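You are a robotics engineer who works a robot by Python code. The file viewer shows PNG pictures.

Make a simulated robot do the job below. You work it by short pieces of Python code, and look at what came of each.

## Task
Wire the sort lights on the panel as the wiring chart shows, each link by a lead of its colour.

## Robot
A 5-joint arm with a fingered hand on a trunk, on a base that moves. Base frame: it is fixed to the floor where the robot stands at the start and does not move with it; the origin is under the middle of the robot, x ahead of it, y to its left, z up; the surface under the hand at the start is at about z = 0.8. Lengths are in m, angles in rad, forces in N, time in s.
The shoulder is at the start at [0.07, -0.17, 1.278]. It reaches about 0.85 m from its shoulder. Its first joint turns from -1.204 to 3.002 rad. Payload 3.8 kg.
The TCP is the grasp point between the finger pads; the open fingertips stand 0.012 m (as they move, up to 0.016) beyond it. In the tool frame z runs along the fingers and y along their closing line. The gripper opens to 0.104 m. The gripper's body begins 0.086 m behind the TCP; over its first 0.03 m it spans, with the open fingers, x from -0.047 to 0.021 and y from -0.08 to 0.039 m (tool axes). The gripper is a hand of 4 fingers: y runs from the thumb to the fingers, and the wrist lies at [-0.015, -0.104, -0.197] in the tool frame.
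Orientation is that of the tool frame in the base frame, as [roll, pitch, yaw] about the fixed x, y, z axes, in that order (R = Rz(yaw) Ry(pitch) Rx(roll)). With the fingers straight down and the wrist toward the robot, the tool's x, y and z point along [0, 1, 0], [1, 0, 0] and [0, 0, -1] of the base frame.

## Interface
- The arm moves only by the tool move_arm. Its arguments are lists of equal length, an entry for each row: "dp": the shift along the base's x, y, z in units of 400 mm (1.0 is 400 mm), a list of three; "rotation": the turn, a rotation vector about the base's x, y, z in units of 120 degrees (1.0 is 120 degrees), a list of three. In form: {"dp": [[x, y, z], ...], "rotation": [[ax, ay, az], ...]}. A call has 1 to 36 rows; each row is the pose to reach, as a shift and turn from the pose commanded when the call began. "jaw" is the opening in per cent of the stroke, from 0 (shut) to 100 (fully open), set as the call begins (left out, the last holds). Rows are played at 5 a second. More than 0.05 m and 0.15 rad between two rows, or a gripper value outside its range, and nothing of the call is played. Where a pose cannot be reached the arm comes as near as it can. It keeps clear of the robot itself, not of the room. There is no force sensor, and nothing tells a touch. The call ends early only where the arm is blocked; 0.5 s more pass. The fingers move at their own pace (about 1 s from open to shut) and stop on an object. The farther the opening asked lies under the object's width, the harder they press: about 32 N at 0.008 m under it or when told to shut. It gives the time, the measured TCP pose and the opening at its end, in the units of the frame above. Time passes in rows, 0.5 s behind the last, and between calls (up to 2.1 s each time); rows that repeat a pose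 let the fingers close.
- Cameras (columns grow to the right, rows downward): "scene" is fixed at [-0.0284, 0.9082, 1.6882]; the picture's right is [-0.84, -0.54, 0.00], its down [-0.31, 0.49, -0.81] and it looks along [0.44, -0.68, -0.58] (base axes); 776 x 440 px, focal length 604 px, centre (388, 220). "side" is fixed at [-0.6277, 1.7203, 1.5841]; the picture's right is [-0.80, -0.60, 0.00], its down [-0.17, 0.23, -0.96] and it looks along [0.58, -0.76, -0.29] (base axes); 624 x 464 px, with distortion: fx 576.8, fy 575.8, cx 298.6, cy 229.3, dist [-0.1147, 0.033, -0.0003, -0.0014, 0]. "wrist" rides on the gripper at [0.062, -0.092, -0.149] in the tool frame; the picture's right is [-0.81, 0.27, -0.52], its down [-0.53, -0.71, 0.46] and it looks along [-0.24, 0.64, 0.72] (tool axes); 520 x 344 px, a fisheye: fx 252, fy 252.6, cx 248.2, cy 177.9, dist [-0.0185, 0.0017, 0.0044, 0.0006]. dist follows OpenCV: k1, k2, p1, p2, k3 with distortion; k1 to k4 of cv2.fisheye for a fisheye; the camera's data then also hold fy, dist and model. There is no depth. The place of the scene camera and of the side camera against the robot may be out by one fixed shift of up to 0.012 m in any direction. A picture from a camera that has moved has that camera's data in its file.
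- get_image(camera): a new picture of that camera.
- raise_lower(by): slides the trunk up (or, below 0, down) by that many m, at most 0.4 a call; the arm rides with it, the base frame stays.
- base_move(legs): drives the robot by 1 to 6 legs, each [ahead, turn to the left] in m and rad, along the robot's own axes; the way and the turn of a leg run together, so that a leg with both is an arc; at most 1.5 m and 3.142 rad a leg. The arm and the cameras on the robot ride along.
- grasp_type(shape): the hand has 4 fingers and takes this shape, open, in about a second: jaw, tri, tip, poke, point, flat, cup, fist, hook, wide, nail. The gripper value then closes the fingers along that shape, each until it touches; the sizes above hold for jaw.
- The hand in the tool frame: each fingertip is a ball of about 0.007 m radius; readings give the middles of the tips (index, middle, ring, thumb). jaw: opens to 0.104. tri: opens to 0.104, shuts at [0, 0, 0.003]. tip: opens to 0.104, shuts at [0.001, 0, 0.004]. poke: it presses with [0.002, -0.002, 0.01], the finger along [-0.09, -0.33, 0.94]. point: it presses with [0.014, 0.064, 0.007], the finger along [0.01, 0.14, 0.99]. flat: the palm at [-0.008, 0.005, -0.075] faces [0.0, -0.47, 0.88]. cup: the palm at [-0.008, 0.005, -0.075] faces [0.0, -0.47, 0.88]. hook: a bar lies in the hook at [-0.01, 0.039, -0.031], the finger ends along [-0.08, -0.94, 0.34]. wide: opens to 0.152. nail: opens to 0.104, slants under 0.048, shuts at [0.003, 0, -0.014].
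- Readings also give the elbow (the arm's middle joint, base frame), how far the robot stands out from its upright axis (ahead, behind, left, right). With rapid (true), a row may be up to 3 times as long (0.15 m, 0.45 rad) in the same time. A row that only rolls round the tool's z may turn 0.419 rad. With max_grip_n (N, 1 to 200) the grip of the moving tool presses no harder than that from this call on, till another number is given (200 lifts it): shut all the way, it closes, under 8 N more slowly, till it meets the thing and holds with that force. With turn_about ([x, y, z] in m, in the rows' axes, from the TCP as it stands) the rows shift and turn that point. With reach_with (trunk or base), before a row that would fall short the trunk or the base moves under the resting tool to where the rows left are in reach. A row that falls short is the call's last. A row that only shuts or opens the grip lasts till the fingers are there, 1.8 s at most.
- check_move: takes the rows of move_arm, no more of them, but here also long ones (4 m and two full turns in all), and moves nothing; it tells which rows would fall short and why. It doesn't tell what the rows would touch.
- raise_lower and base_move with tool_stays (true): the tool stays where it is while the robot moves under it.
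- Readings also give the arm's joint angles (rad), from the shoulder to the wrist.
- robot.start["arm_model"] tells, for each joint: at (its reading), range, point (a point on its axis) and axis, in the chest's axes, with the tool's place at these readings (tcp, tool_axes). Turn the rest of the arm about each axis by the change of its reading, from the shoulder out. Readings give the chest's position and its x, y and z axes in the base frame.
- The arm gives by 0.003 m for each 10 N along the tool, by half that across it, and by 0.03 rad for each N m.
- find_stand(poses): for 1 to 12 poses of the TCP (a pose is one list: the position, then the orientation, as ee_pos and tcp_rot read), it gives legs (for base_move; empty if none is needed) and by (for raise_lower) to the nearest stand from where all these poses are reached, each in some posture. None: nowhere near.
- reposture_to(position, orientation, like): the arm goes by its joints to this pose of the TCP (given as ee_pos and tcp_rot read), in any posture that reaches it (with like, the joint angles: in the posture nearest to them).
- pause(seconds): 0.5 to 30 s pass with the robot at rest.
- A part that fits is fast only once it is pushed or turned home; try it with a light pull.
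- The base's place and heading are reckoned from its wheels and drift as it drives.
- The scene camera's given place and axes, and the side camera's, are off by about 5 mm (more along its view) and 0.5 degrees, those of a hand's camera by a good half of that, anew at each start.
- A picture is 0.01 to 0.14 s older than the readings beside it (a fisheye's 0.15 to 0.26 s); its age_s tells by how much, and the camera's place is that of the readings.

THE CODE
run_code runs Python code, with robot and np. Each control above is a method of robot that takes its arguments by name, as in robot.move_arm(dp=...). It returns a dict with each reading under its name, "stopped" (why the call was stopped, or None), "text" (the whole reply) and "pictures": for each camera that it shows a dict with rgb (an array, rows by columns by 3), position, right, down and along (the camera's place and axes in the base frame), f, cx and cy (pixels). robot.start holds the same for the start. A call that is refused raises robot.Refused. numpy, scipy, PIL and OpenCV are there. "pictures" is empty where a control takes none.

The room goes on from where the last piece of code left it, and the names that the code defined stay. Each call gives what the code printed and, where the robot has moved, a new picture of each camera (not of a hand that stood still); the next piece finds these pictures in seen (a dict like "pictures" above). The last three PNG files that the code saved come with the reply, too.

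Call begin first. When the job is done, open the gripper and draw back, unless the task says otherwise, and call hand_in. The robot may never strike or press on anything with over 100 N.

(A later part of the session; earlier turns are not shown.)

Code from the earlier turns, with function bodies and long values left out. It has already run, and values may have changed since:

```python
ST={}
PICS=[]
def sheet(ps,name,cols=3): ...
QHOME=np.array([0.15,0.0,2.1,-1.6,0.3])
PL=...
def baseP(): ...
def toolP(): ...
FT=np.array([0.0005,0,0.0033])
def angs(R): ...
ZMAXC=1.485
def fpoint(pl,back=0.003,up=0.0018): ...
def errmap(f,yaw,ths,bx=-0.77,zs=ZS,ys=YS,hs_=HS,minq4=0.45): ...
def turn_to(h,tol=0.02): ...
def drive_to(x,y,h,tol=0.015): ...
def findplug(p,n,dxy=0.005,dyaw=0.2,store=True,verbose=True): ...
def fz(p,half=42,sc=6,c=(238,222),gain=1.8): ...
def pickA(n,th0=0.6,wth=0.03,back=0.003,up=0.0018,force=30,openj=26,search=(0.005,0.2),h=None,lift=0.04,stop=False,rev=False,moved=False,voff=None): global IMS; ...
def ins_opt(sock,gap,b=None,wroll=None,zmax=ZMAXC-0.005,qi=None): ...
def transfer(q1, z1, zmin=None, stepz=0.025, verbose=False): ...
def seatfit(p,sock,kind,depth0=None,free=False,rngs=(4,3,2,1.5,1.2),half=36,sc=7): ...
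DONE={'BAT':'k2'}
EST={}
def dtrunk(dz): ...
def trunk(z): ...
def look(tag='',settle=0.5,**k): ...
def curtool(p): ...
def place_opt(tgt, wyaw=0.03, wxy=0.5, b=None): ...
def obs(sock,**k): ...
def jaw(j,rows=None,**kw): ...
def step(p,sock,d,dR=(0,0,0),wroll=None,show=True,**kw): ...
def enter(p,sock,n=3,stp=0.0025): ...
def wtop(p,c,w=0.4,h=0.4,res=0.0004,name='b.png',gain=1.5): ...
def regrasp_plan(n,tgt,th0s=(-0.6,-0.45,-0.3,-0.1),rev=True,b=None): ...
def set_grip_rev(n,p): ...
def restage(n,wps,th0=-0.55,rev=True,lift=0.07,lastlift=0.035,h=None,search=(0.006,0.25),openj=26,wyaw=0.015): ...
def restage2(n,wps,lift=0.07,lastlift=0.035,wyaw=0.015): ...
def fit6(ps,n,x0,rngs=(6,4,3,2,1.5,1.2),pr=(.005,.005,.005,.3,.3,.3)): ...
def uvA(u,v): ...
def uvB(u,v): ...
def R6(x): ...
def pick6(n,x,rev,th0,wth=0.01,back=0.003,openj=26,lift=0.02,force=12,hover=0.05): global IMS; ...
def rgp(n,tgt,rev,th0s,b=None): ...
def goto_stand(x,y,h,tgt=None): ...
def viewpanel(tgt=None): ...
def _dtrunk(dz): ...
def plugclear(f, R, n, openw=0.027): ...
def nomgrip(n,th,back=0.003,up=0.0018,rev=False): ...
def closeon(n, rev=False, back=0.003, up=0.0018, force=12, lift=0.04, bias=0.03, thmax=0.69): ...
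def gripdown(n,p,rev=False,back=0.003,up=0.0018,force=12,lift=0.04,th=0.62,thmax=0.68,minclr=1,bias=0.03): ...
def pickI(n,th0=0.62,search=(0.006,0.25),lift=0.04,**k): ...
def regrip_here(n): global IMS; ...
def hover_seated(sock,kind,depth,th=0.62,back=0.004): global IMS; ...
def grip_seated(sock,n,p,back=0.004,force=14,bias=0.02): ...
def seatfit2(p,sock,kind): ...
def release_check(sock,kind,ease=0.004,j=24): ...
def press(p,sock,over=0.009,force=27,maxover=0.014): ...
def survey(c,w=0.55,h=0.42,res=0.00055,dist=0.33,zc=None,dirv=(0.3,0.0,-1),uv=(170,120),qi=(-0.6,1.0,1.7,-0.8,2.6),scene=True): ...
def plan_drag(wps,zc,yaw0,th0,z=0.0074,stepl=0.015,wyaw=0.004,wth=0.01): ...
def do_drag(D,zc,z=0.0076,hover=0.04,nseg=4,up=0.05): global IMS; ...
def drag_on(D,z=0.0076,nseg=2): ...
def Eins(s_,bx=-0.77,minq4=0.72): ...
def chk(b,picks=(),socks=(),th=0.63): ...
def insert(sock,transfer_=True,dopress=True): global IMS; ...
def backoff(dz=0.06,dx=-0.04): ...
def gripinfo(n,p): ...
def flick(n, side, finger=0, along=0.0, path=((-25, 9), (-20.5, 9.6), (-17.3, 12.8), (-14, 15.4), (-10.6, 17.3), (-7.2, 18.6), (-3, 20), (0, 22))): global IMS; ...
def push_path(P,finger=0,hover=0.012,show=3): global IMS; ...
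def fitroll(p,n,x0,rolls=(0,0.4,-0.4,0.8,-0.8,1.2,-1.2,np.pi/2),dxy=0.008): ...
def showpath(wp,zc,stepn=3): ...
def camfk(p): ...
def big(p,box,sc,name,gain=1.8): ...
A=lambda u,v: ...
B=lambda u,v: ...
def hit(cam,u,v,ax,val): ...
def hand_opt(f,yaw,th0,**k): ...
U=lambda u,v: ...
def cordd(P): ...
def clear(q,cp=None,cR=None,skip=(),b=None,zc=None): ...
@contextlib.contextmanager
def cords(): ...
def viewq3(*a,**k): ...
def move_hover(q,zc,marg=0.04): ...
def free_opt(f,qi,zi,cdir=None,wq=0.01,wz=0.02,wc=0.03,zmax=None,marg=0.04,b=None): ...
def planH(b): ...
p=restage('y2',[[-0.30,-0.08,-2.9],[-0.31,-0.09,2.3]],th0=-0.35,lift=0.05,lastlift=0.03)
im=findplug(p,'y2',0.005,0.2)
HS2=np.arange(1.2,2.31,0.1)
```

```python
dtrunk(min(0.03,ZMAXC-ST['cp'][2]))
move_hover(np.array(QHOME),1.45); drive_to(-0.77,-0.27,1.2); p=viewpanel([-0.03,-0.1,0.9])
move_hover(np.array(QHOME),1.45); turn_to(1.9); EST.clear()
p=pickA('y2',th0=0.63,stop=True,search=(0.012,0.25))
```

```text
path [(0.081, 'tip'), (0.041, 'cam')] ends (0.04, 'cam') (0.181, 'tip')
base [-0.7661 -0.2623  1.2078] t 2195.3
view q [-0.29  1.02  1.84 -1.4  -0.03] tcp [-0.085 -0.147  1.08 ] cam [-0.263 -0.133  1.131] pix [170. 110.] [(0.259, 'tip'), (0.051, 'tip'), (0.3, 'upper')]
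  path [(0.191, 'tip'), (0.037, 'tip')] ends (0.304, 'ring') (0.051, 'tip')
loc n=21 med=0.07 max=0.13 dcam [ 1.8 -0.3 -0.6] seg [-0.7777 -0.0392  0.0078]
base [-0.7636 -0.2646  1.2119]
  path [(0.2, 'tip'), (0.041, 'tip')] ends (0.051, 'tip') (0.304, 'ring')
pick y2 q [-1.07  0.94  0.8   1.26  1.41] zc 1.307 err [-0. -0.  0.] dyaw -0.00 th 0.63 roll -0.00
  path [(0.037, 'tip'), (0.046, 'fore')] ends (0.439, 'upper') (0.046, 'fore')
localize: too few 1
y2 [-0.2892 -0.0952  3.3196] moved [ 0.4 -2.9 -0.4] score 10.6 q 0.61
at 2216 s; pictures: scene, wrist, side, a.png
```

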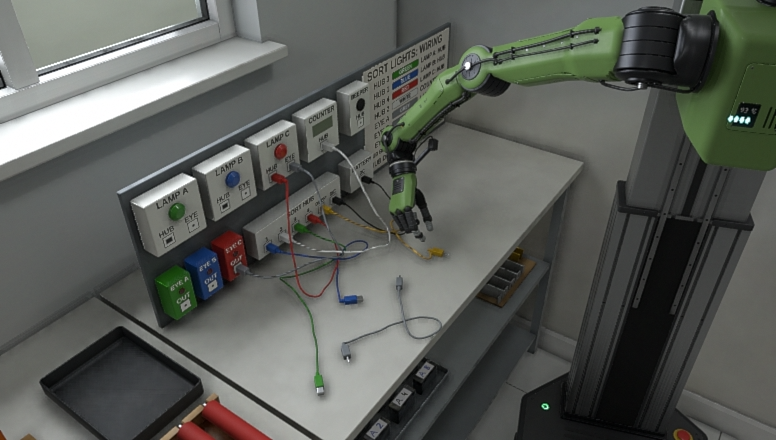

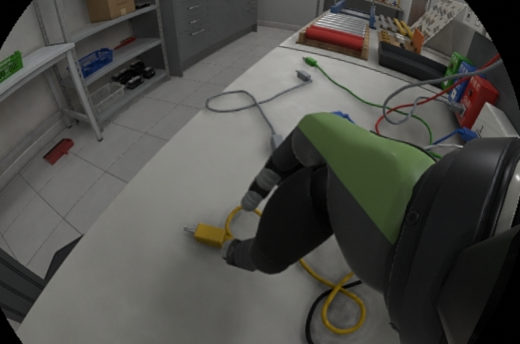

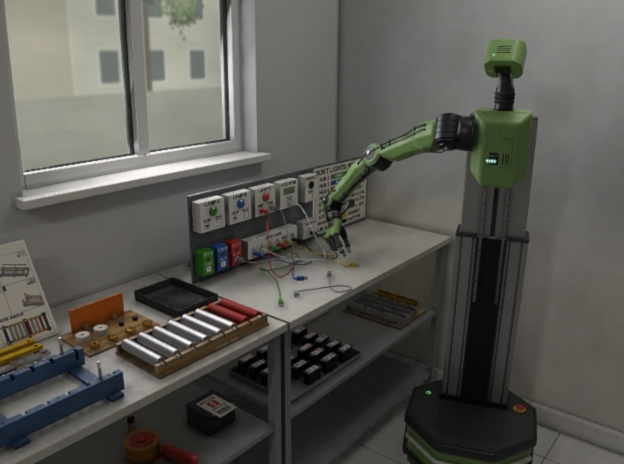

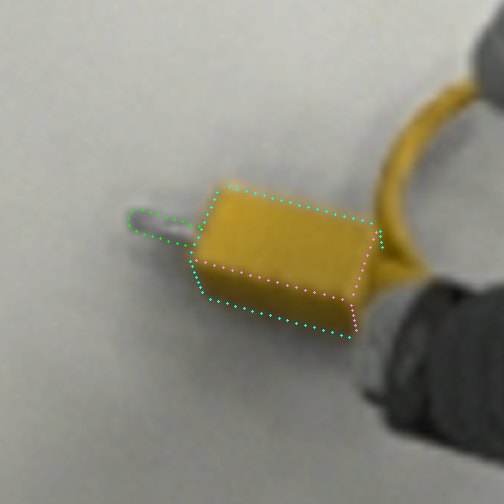

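```python
p=gripdown('y2',p,th=0.63,back=0.002); gripinfo('y2',p)
```

```text
replan q [-1.08  0.95  0.81  1.26  1.4 ] zc 1.304 err [-0.  0.  0.] dyaw -0.00 th 0.63 roll -0.00
clear [(10, 'table')]
localize: too few 1
  align d [ 0.7 -0.6  0. ] dR [2. 0. 6.] dz 0.0 left [ 0.  6. -0.]
localize: too few 1
err(along,left,up) [ 0.5 -0.5 20.2] dyaw -0.000 th 0.62 roll 0.001
localize: too few 0
y2 [-0.2898 -0.0943  3.3424] moved [-0.5  0.9  1.3] score 0.0 q 0.51
err(along,left,up) [0.3 0.5 0.2] dyaw -0.023 th 0.62 roll 0.002
  square: dz -4.0 left [ 0.  0. -0.]
localize: too few 0
y2 [-0.2896 -0.0946  3.3461] moved [ 0.2 -0.2  0.2] score 0.0 q 0.49
err(along,left,up) [ 0.3 -0.3  0. ] dyaw -0.003 th 0.62 roll -0.001
grip 0.0144 [0.001, 0.0116, 0.0035] [0.0002, -0.0136, 0.0033]
localize: too few 0
y2 [-0.2891 -0.0957  3.3961] moved [ 0.5 -1.2  2.9] score 6.3 q 0.48
localize: too few 1
grip 0.0144
grip: pinch in plug frame [-1.6 -1.4  1.8] yaw in hand 0.021 q 0.58
  inhand d(mm) [ 0.1 -0.  -0. ] rot(deg r,p,y) [-0.2  0.7 -0.5] q 0.60
skew -0.011 pinch [-1.6 -1.4  1.8] th 0.64
at 2228 s; pictures: scene, wrist, side, a.png, g.png
```

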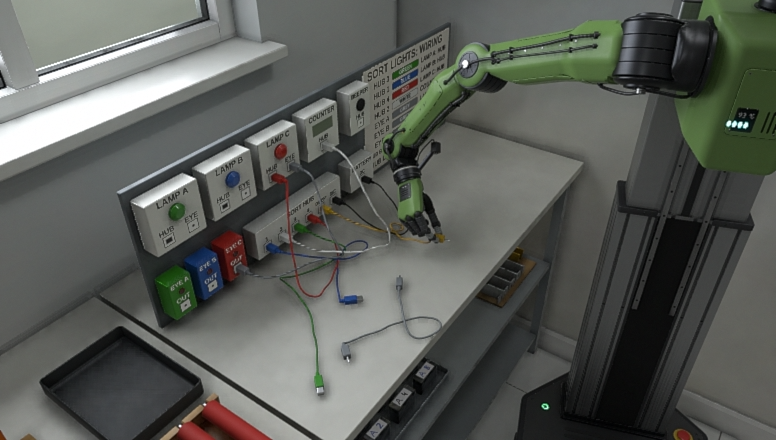

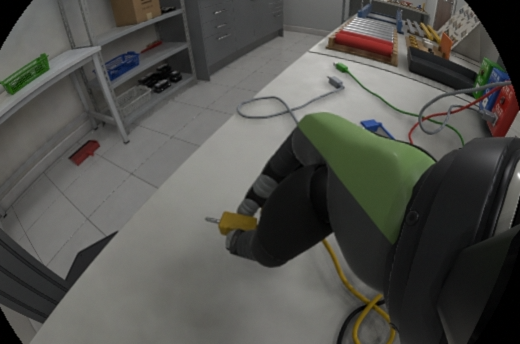

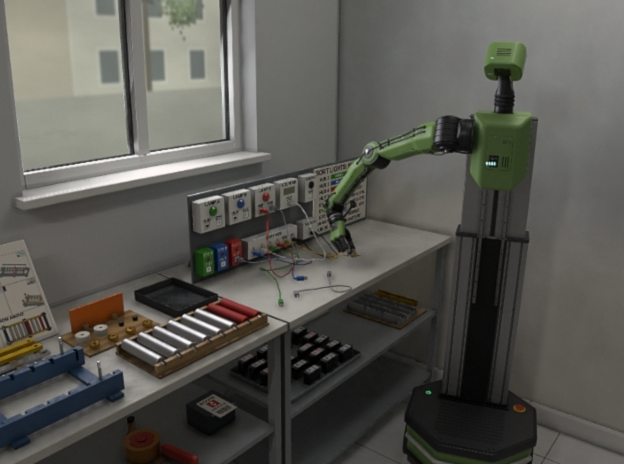

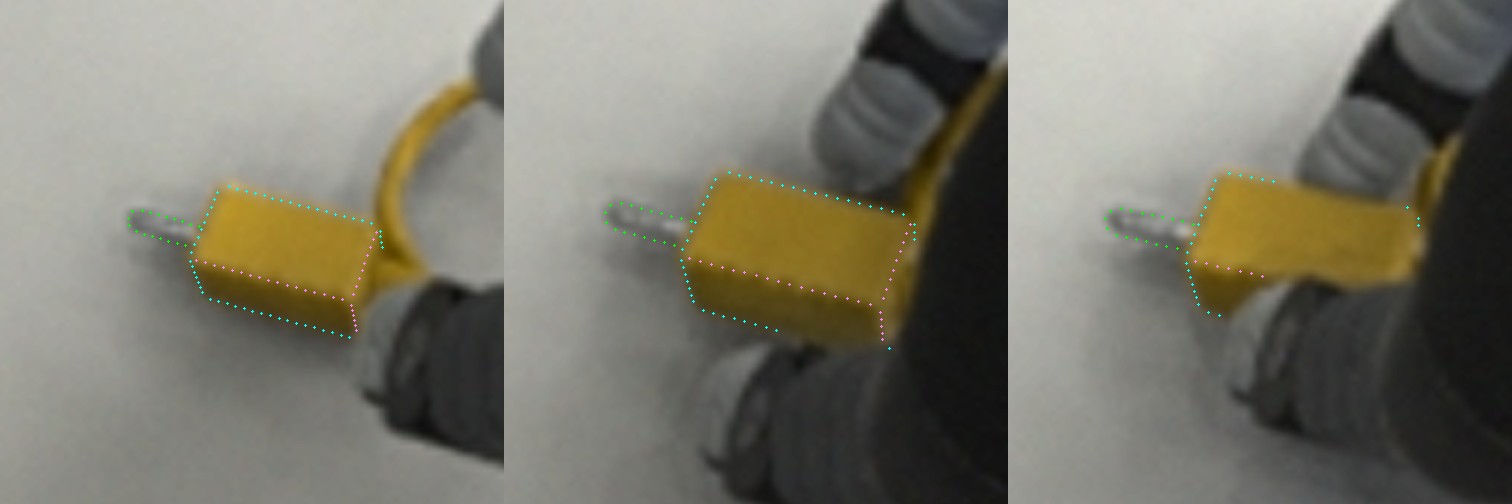

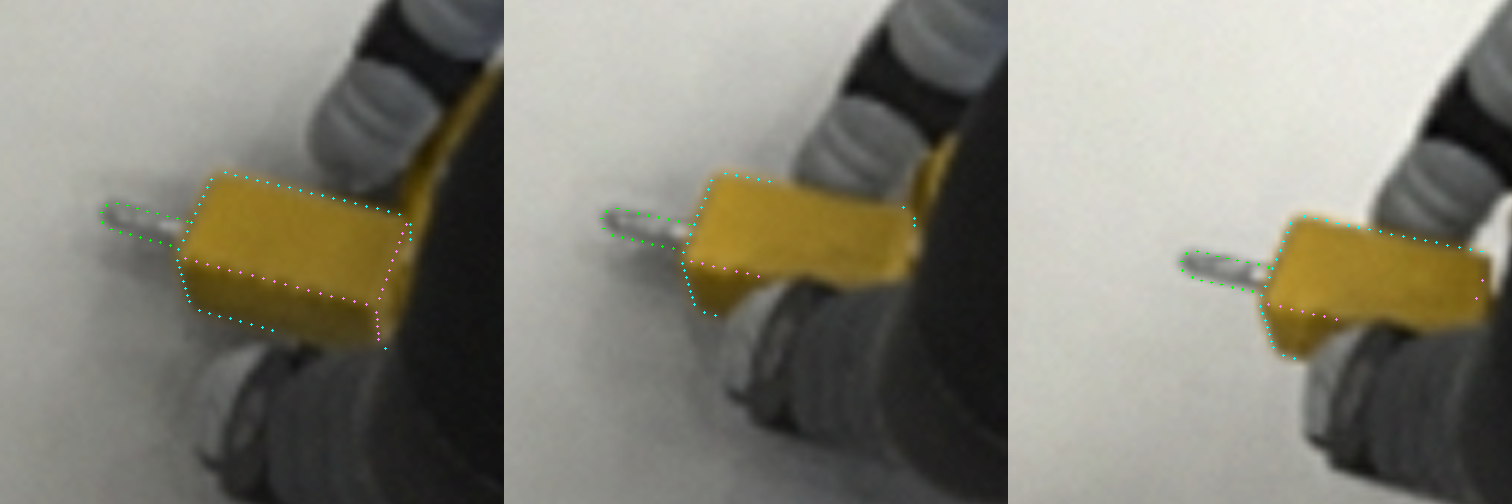

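```python
jaw(0,rows=2,max_grip_n=18); dtrunk(0.09)
def carry_to(t,lift,wyaw=0.006):
    g=place_opt(t,wyaw=wyaw,wxy=0.3); transfer(g['q'],min(ZMAXC,g['zc']+lift)); tp,tR=toolP(); print('   at',(tp+tR@FT).round(3),np.round(angs(tR),2))
carry_to([-0.27,-0.08,2.3],0.14)
for h_,t in ((1.66,[-0.26,-0.10,1.5]),(1.42,[-0.24,-0.10,0.8])):
    turn_to(h_,0.04); EST.clear(); carry_to(t,0.16)
turn_to(1.17,0.015); EST.clear(); p=look(); print(baseP())
q1,z1=ins_opt('BPR',0.08); transfer(q1,z1,verbose=True); IMS=[]; p=obs('BPR'); sheet(IMS[-1:],'a.png',1)
```

```text
place q [-0.73  0.72  0.42  1.17  1.59] zc 1.387 err [-0.6  0.5  0. ] dyaw 0.54 th 0.62 roll 0.01 want th 0.64
   at [-0.269 -0.081  0.908] [2.83 0.63 0.02]
place q [-0.56  0.66  0.55  0.85  1.66] zc 1.440 err [ 0.8  0.3 -0.1] dyaw 0.92 th 0.66 roll 0.01 want th 0.64
   at [-0.259 -0.101  0.853] [2.41 0.65 0.02]
place q [-0.63  0.9   2.14 -1.82  2.95] zc 1.242 err [0.1 1.3 0. ] dyaw -0.12 th 0.58 roll -0.01 want th 0.64
   at [-0.24  -0.103  0.967] [ 0.67  0.58 -0.  ]
loc n=9 med=0.07 max=0.11 dcam [ 1.5 -1.3  0.4] seg [-0.7756 -0.0379  0.0026]
[-0.7651 -0.2627  1.1683]
ins BPR q [-0.07  0.78  1.63 -1.96  2.87] zc 1.446 err [ 0. -0. -0.] [0.6 0.  0. ] [(0.219, 'ring'), (0.118, 'thumb'), (0.333, 'upper')]
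    [-0.162 -0.214  0.981]
    [-0.109 -0.193  1.008]
  inhand d(mm) [-0.   0.5 -0.1] rot(deg r,p,y) [-0.2  5.5  0.4] q 0.52
tip(x,y,z) [-79.69  -0.63  -2.65]  roll,pitch,yaw [0.7 4.9 1.1] n 7
at 2266 s; pictures: scene, wrist, side, a.png
```

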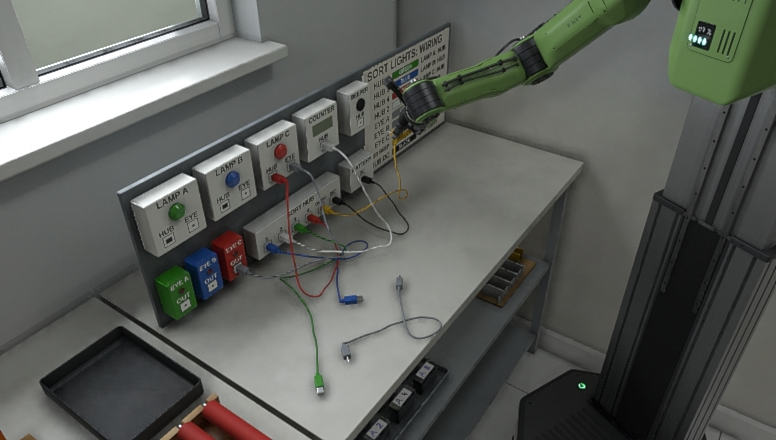

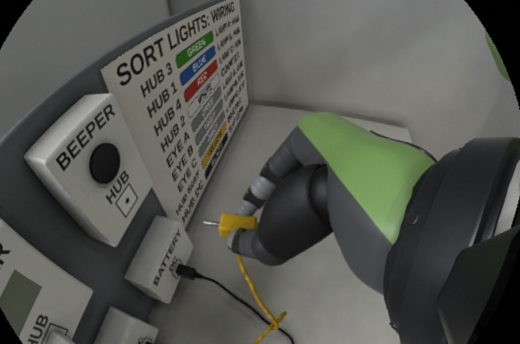

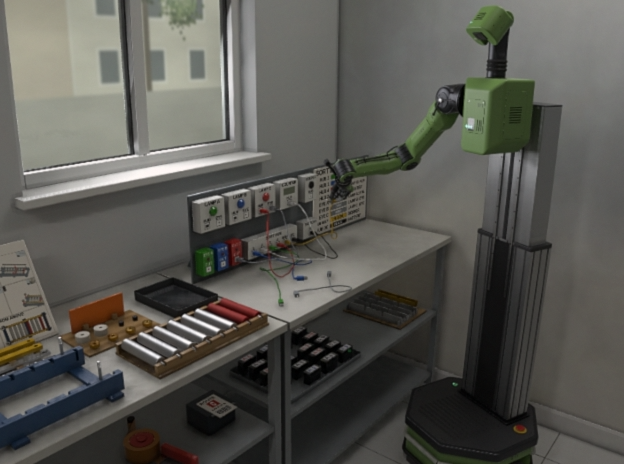

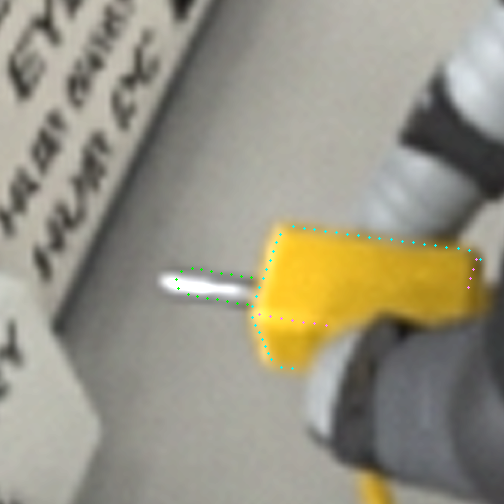

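```python
p=insert('BPR',dopress=False)
```

```text
ins BPR q [ 0.01  0.87  1.57 -1.94  2.84] zc 1.398 err [-0. -0. -0.] [0. 0. 0.] [(0.216, 'ring'), (0.069, 'thumb'), (0.342, 'upper')]
  inhand d(mm) [-0.   0.6 -0.1] rot(deg r,p,y) [0.  5.1 0.5] q 0.55
tip(x,y,z) [-28.14  -0.28  -0.3 ]  roll,pitch,yaw [ 0.3 -0.  -0. ] n 7
  move [16.1  0.3  0.3] dz -8.3 left deg [0. 0. 0.]
  inhand d(mm) [-0.1  0.6 -0.1] rot(deg r,p,y) [-0.1  5.7  0.3] q 0.51
tip(x,y,z) [-11.8   -0.61  -0.86]  roll,pitch,yaw [-0.1  0.4 -0.2] n 5
  move [7.8 0.6 0.9] dz 0.0 left deg [0.3 0.  0. ]
  inhand d(mm) [-0.   0.6 -0.1] rot(deg r,p,y) [-0.3  5.6  0.4] q 0.54
tip(x,y,z) [-4.48  0.03 -0.14]  roll,pitch,yaw [ 0.1 -0.   0.3] n 5
  move [ 3.  -0.   0.1] dz 0.0 left deg [0.3 0.  0. ]
  inhand d(mm) [-0.1  0.6 -0.1] rot(deg r,p,y) [-0.3  4.7  0.7] q 0.55
tip(x,y,z) [-1.23 -0.47  0.05]  roll,pitch,yaw [ 0.2 -0.9  0.2] n 4
  move [-0.3  0.5 -0. ] dz 0.0 left deg [-0.2 -0.  -0. ]
  inhand d(mm) [-0.1  0.6 -0.1] rot(deg r,p,y) [-0.3  4.6  0.7] q 0.53
tip(x,y,z) [-1.5  -0.    0.27]  roll,pitch,yaw [-0.  -0.5  0.3] n 4
hand th 0.71 q [ 0.07  0.88  1.47 -1.89  2.78]
cmd 1.0 n 4 lag [ 0.2  0.1 -0. ] | inhand [-0.1 -0.2  0. ] [-0.3  0.7 -0.1] q 0.57 | tip(x,y,z) [ 1.08 -0.17 -0.12]  roll,pitch,yaw [-0.2  0.4  0.2]
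cmd 3.5 n 4 lag [-0.3  0.9  0.3] | inhand [-2.1 -1.   0. ] [-0.2  0.6 -0.4] q 0.46 | tip(x,y,z) [ 1.29 -0.22  0.11]  roll,pitch,yaw [ 0.   0.3 -0.1]
cmd 6.0 n 3 lag [-0.7 -0.2  0.3] | inhand [-2.  -1.4  0. ] [-0.2  1.2  0.7] q 0.38 | tip(x,y,z) [ 3.1  -0.2   0.09]  roll,pitch,yaw [0. 1. 1.]
entered True
at 2286 s; pictures: scene, wrist, side, a.png
```

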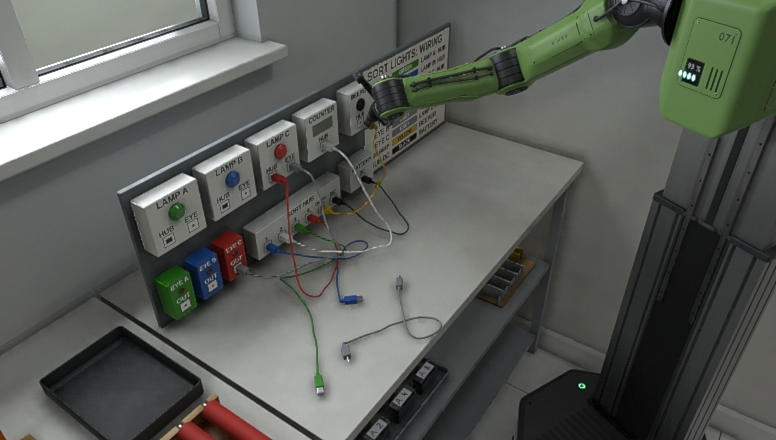

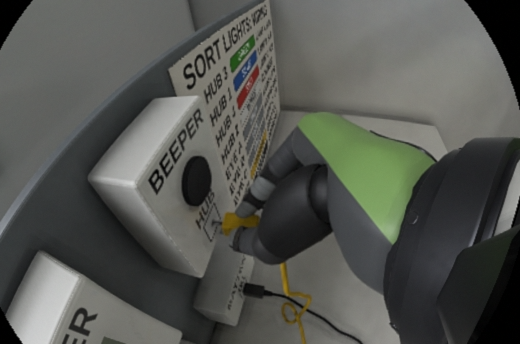

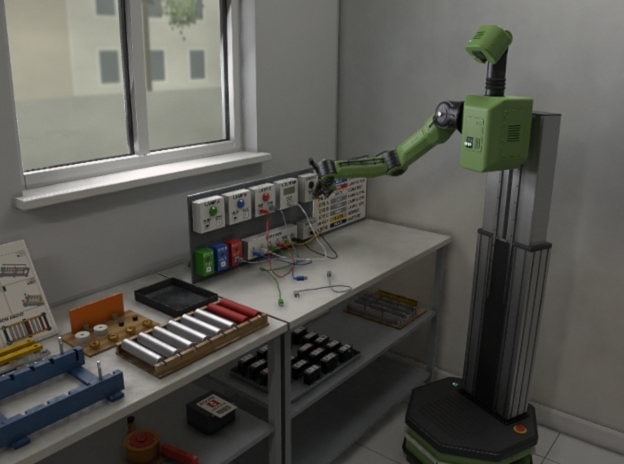

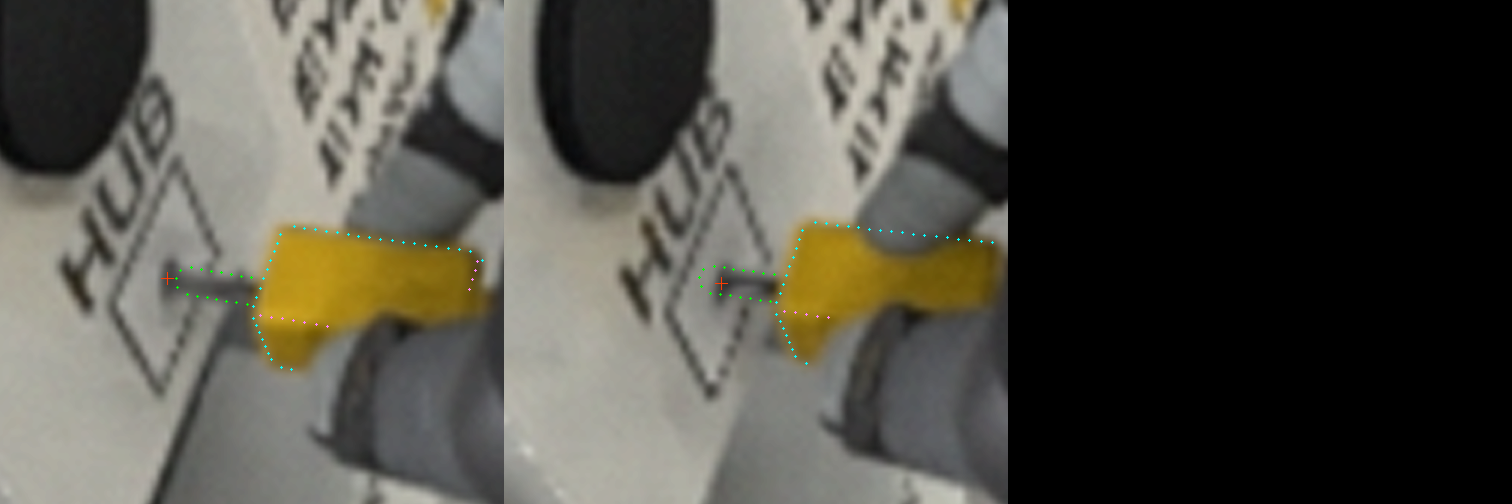

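```python
print(ST['r']['grip_width'],ST['r']['fingertips'])
for a in PICS[-5:]: print(a['st']['grip_width'],a['st']['fingertips'][0],a['st']['fingertips'][3])
sheet([fz(a,half=36,sc=7,c=(236,222),gain=2.0) for a in PICS[-6:]],'a.png',3)
```

```text
0.0083 [[0.0015, 0.0096, 0.0043], [-0.0083, -0.0019, -0.0594], [-0.025, -0.0045, -0.0657], [-0.0014, -0.0108, 0.0021]]
0.0089 [0.0021, 0.0104, 0.0037] [-0.0012, -0.0128, 0.003]
0.0089 [0.0021, 0.0104, 0.0037] [-0.0012, -0.0128, 0.003]
0.0089 [0.001, 0.0121, 0.004] [-0.0012, -0.0128, 0.003]
0.0084 [0.0013, 0.0093, 0.0046] [-0.0023, -0.0116, 0.0029]
0.0083 [0.0015, 0.0096, 0.0043] [-0.0014, -0.0108, 0.0021]
at 2286 s; pictures: a.png
```

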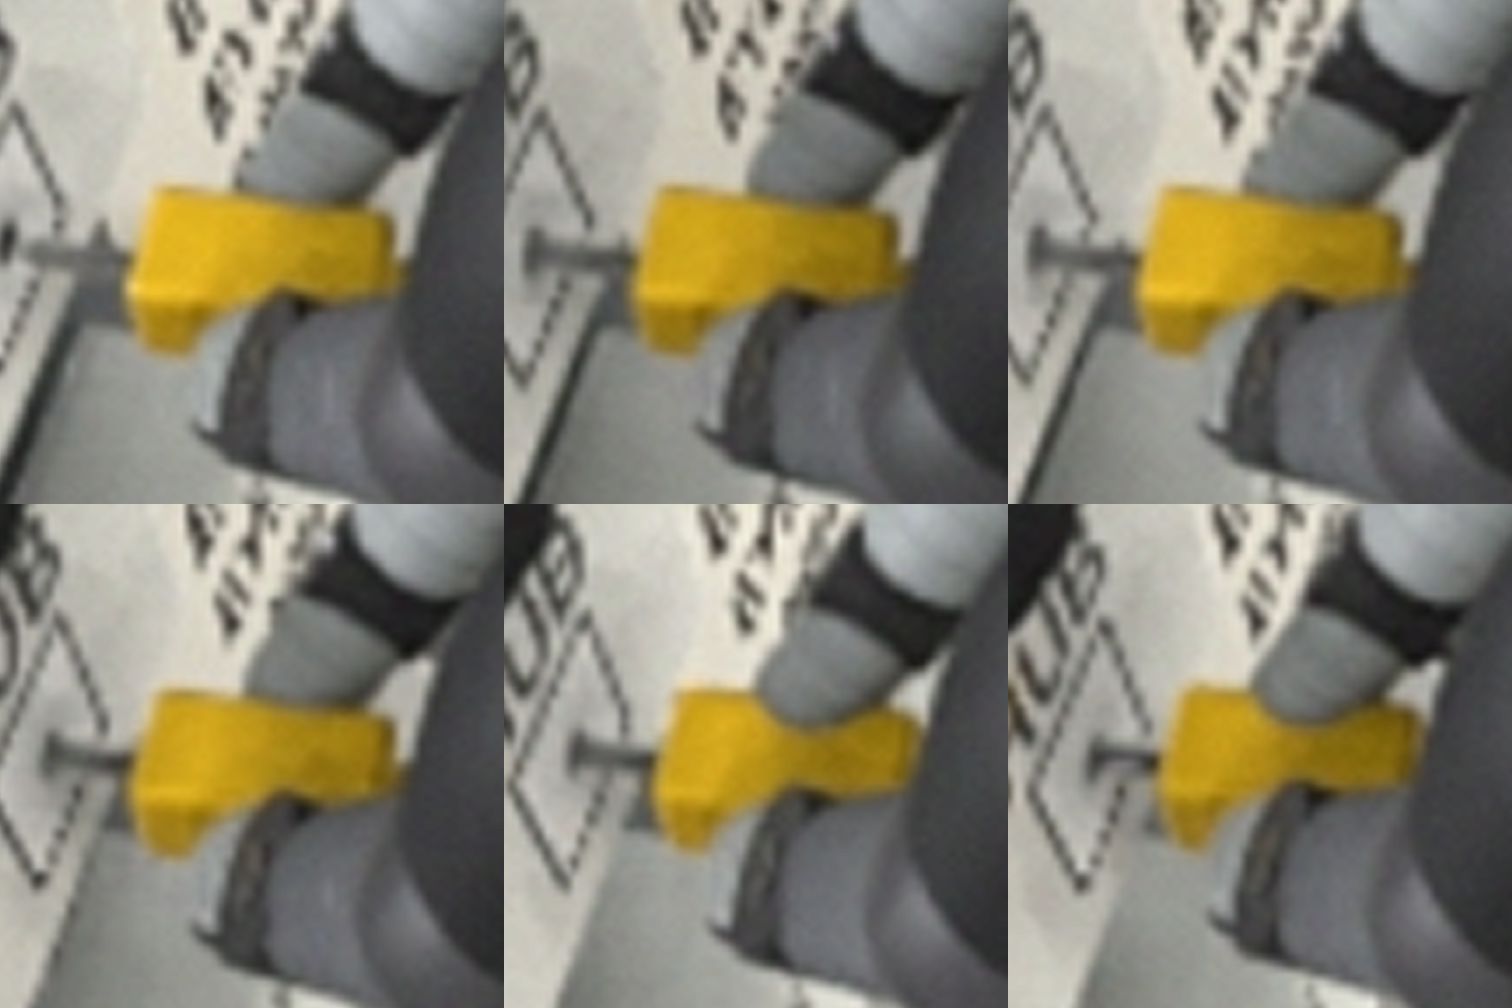

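```python
IMS=[]
for i in range(3):
    p=step(p,'BPR',[0.0025,0,-0.0002]); print(ST['r']['grip_width'],ST['r']['fingertips'][0],ST['r']['fingertips'][3])
    if ST['r']['grip_width']<0.004: break
sheet(IMS,'a.png',3)
```

```text
cmd 8.5 n 2 lag [-1.1 -0.2  0.2] | inhand [-3.2 -1.5  0. ] [-0.2  0.9  0.1] q 0.37 | tip(x,y,z) [ 3.43 -0.79  0.14]  roll,pitch,yaw [0.1 0.8 0.2]
0.0074 [0.0015, 0.0096, 0.0043] [-0.0023, -0.0104, 0.0018]
cmd 11.0 n 2 lag [-1.5 -0.1  0.2] | inhand [-3.8 -1.5  0. ] [-0.3  0.5  0.1] q 0.39 | tip(x,y,z) [ 3.82 -0.93  0.28]  roll,pitch,yaw [0.  0.4 0.1]
0.0075 [0.0015, 0.0096, 0.0043] [-0.0023, -0.01, 0.0019]
cmd 13.5 n 2 lag [-0.7 -0.1  0.4] | inhand [-4.  -1.1  0. ] [-0.2  0.1 -1.3] q 0.23 | tip(x,y,z) [ 5.42 -1.27  0.6 ]  roll,pitch,yaw [ 0.2  0.1 -1.3]
0.0075 [0.0015, 0.0096, 0.0043] [-0.0023, -0.01, 0.0019]
at 2289 s; pictures: scene, wrist, side, a.png
```

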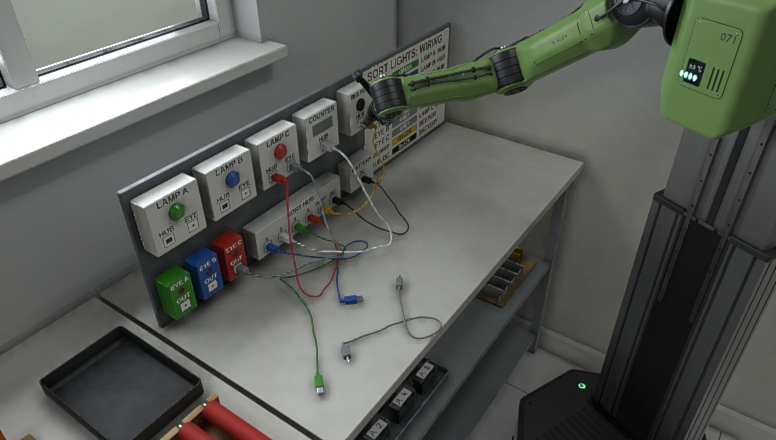

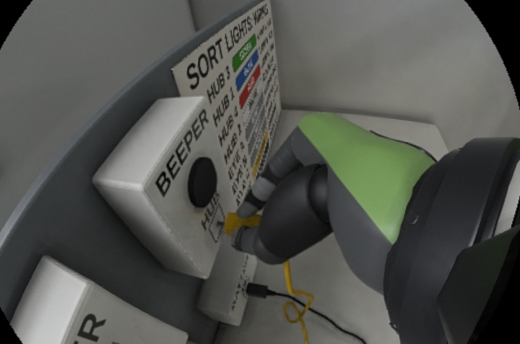

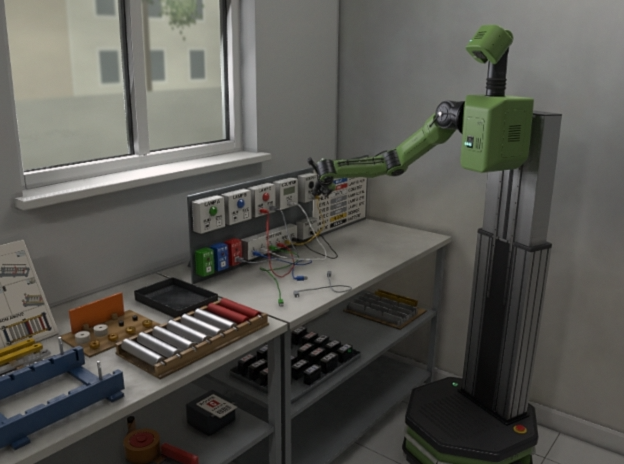

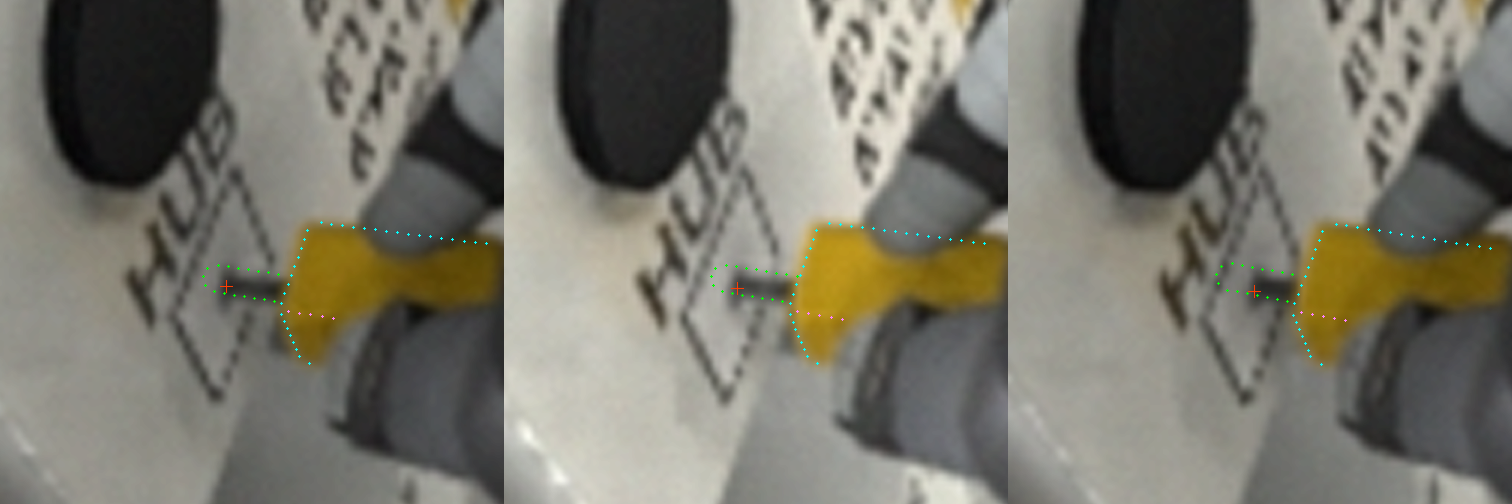

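```python
IMS=[]
for i in range(2):
    p=step(p,'BPR',[0.0022,0.0003,0]); print(ST['r']['grip_width'],ST['r']['fingertips'][0],ST['r']['fingertips'][3])
    if ST['r']['grip_width']<0.004: break
sheet(IMS,'a.png',2)
```

```text
cmd 15.7 n 2 lag [-1.4  0.1  0.2] | inhand [-3.9 -1.6  0. ] [-0.2  0.8 -0.1] q 0.28 | tip(x,y,z) [ 6.26 -0.8   0.51]  roll,pitch,yaw [ 0.3  0.8 -0.3]
0.0074 [0.0015, 0.0096, 0.0043] [-0.002, -0.0098, 0.0026]
cmd 17.9 n 2 lag [-1.3 -0.1  0.1] | inhand [-4.2 -1.6  0. ] [-0.2  0.9  0.4] q 0.29 | tip(x,y,z) [ 6.86 -0.4   0.49]  roll,pitch,yaw [0.3 1.  0.2]
0.0075 [0.0015, 0.0096, 0.0043] [-0.002, -0.0098, 0.0026]
at 2292 s; pictures: scene, wrist, side, a.png
```

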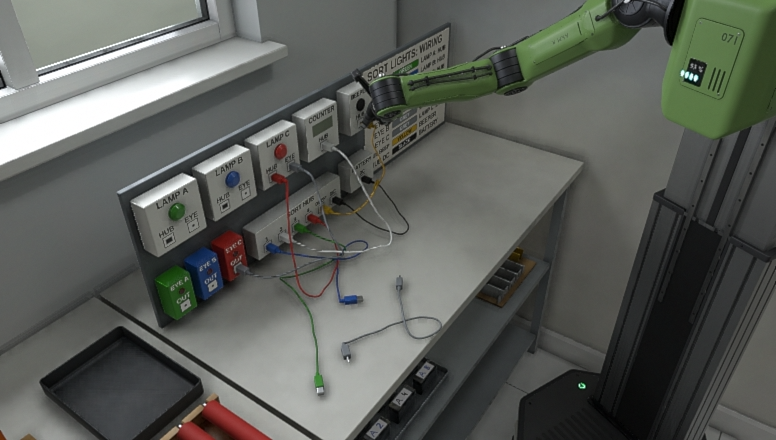

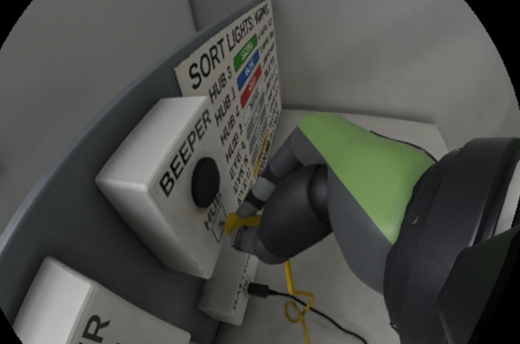

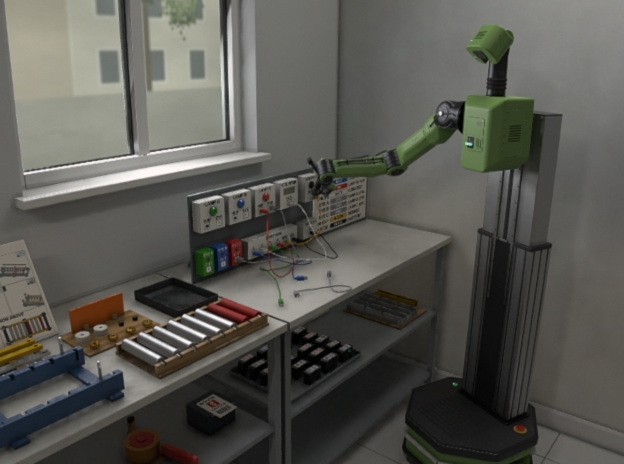

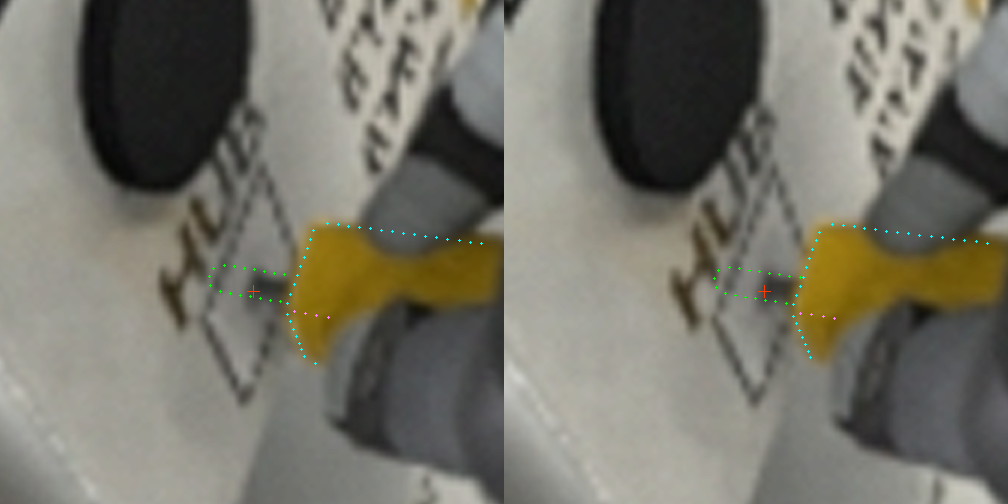

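```python
IMS=[]; p=release_check('BPR','j',0.0055); IMS.extend(seatfit(p,'BPR','j',depth0=0.007)); sheet(IMS,'a.png',2); print(ST['seat'])
```

```text
loc n=4 med=0.05 max=0.06 dcam [ 0.1 -1.3  1.6] seg [-0.7762 -0.0388  0.0031]
seat BPR depth 7.3 of 14.0 (gap 6.7) yz [ 0.  -0.1] rpy [-2.8  0.5  0.5] q 0.49
th 0.72 q [ 0.03  0.88  1.56 -1.96  2.82]
seat BPR depth 7.3 of 14.0 (gap 6.7) yz [ 0.  -0.1] rpy [-2.7  0.5  0.5] q 0.53
[ 0.0073  0.     -0.0001 -0.0465  0.0092  0.0081]
at 2297 s; pictures: scene, wrist, side, a.png
```

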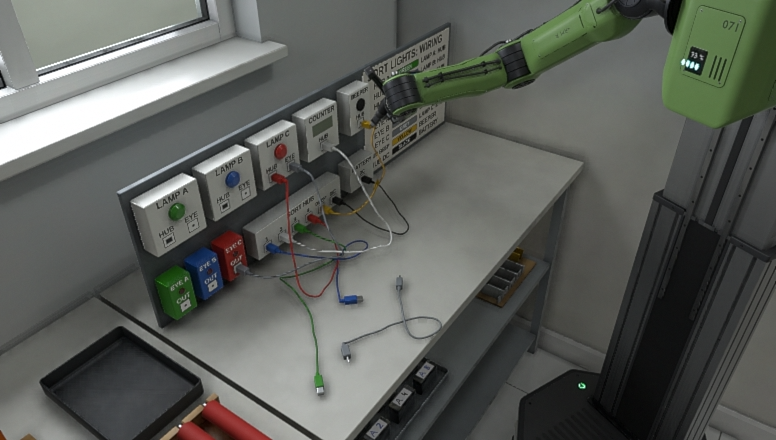

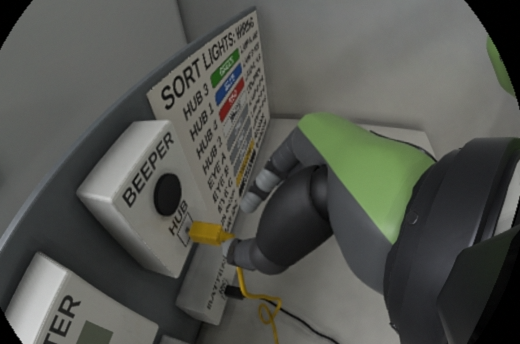

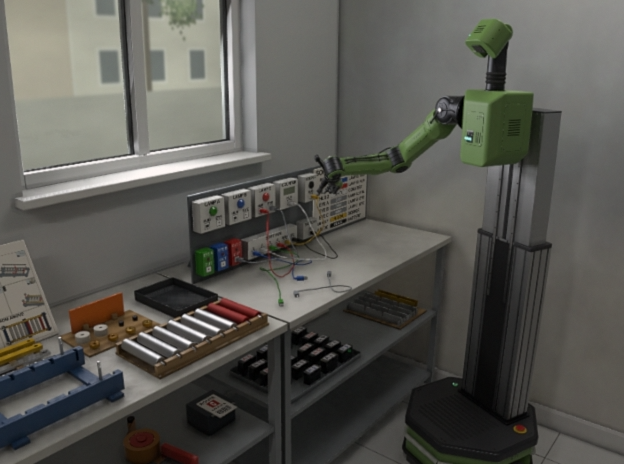

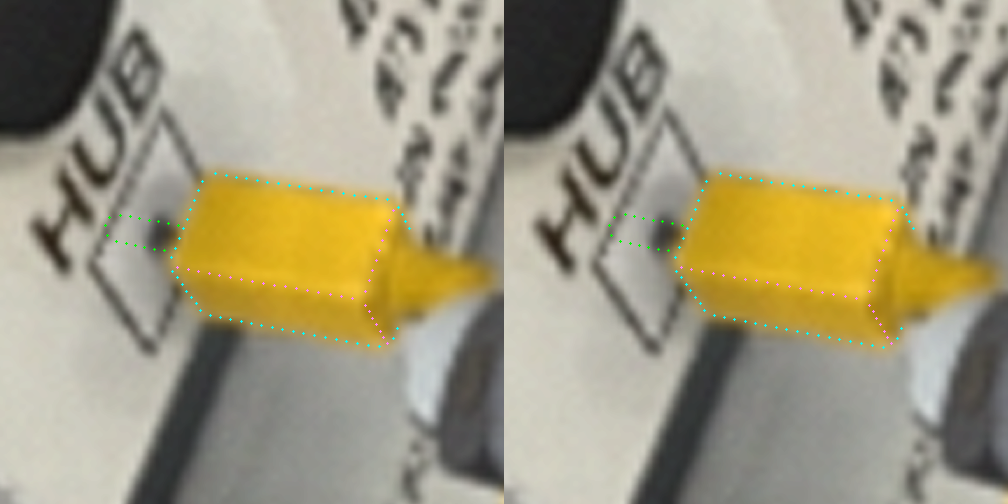

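```python
IMS=[]; ST['seat'][2]-=0.0007; p=grip_seated('BPR','y2',p,back=0.005,force=14,bias=0.0)
r=jaw(0,rows=3,max_grip_n=36); print(r['grip_width'],r['fingertips'][0],r['fingertips'][3])
for i in range(4): p=step(p,'BPR',[0.003,0,0])
sheet(IMS[-6:],'a.png',3)
```

```text
align d [26.9  1.5 -0.9] dR [ 4. -0. 34.] dz 0.0 left [1. 4. 0.]
localize: too few 2
err(along,left,up) [-2.4  0.5 19.6] dyaw -0.000 th 0.71 roll 0.001
err(along,left,up) [-0.1 -0.   0.6] dyaw 0.001 th 0.71 roll 0.001
grip 0.0107 [0.005, 0.0111, 0.0036] [0.0018, -0.0136, 0.002]
  inhand d(mm) [ 0.9 -1.6  0.2] rot(deg r,p,y) [-0.2  3.2 -0.1] q 0.57
tip(x,y,z) [ 8.07 -1.62 -2.39]  roll,pitch,yaw [-2.8  3.7  0.3]
0.0077 [0.0005, 0.0118, 0.0038] [0.0014, -0.0126, 0.0024]
cmd 11.1 n 3 lag [-1.2  1.5 -0. ] | inhand [-1.8 -0.  -0. ] [ 0.3 -0.4 -1.9] q 0.54 | tip(x,y,z) [ 8.07 -1.28 -2.11]  roll,pitch,yaw [-2.2  3.2 -1.7]
cmd 14.1 n 3 lag [-1.6 -0.1  0.4] | inhand [-2.4 -0.2 -0. ] [ 0.3 -0.4 -1.2] q 0.51 | tip(x,y,z) [ 8.89 -1.06 -1.73]  roll,pitch,yaw [-2.1  3.2 -1. ]
cmd 17.1 n 2 lag [-1.4 -0.3 -0.1] | inhand [-3.2 -0.3  0. ] [ 0.2 -0.7 -0.6] q 0.56 | tip(x,y,z) [ 9.69 -1.16 -1.63]  roll,pitch,yaw [-2.2  3.1 -0.4]
cmd 20.1 n 2 lag [0.8 0.4 0.3] | inhand [-3.5 -0.3 -0. ] [ 0.2 -0.1 -0.5] q 0.56 | tip(x,y,z) [13.23 -0.64 -1.67]  roll,pitch,yaw [-2.2  3.6 -0.2]
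at 2308 s; pictures: scene, wrist, side, a.png
```

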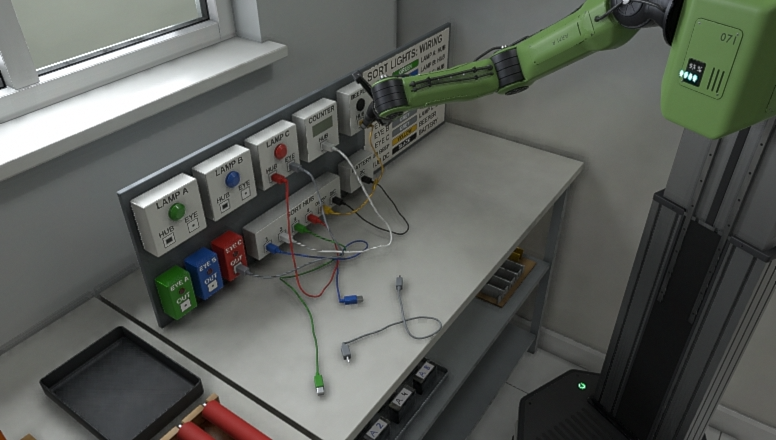

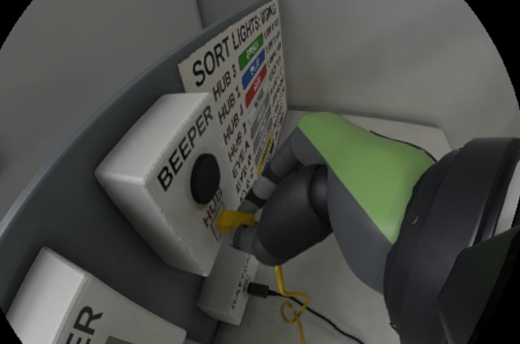

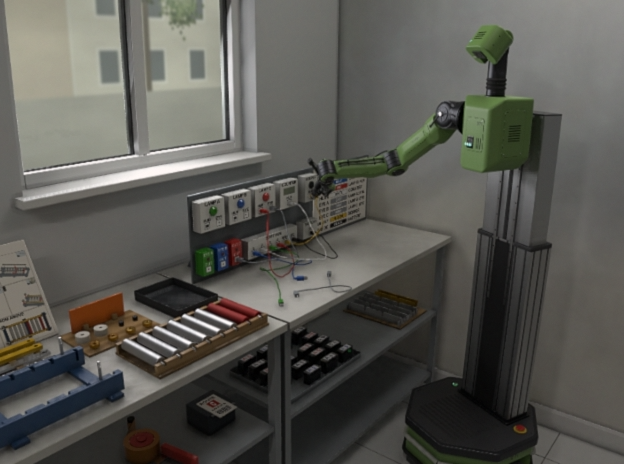

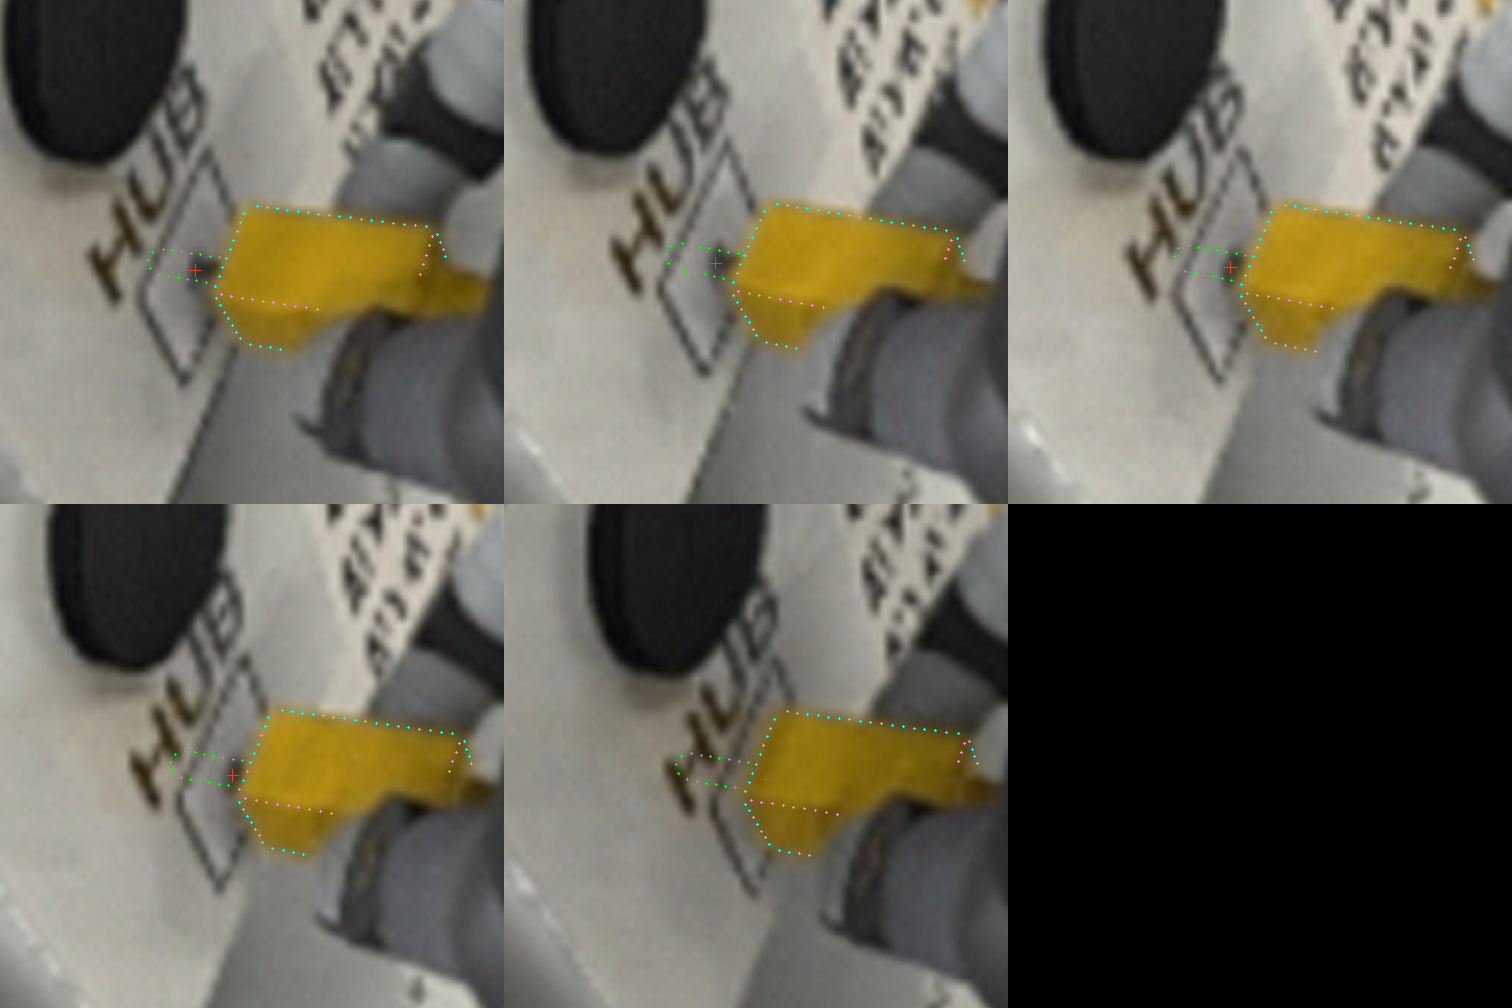

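```python
IMS=[]; p=step(p,'BPR',[0.0025,0,0]); p=release_check('BPR','j',0.006); DONE['BPR']='y2'; PL.pop('y2',None); sheet(IMS,'a.png',2)
```

```text
cmd 22.6 n 2 lag [-2.2 -0.1 -0.5] | inhand [-3.5 -0.3 -0. ] [ 0.3 -0.5 -1.2] q 0.56 | tip(x,y,z) [13.53 -1.21 -1.93]  roll,pitch,yaw [-2.   3.4 -1. ]
loc n=4 med=0.05 max=0.06 dcam [-0.3 -0.5  0.9] seg [-0.7763 -0.0394  0.0037]
seat BPR depth 13.2 of 14.0 (gap 0.8) yz [ 0.1 -0.1] rpy [ 1.2  0.2 -0.6] q 0.52
th 0.72 q [ 0.01  0.88  1.58 -1.95  2.82]
at 2314 s; pictures: scene, wrist, side, a.png
```

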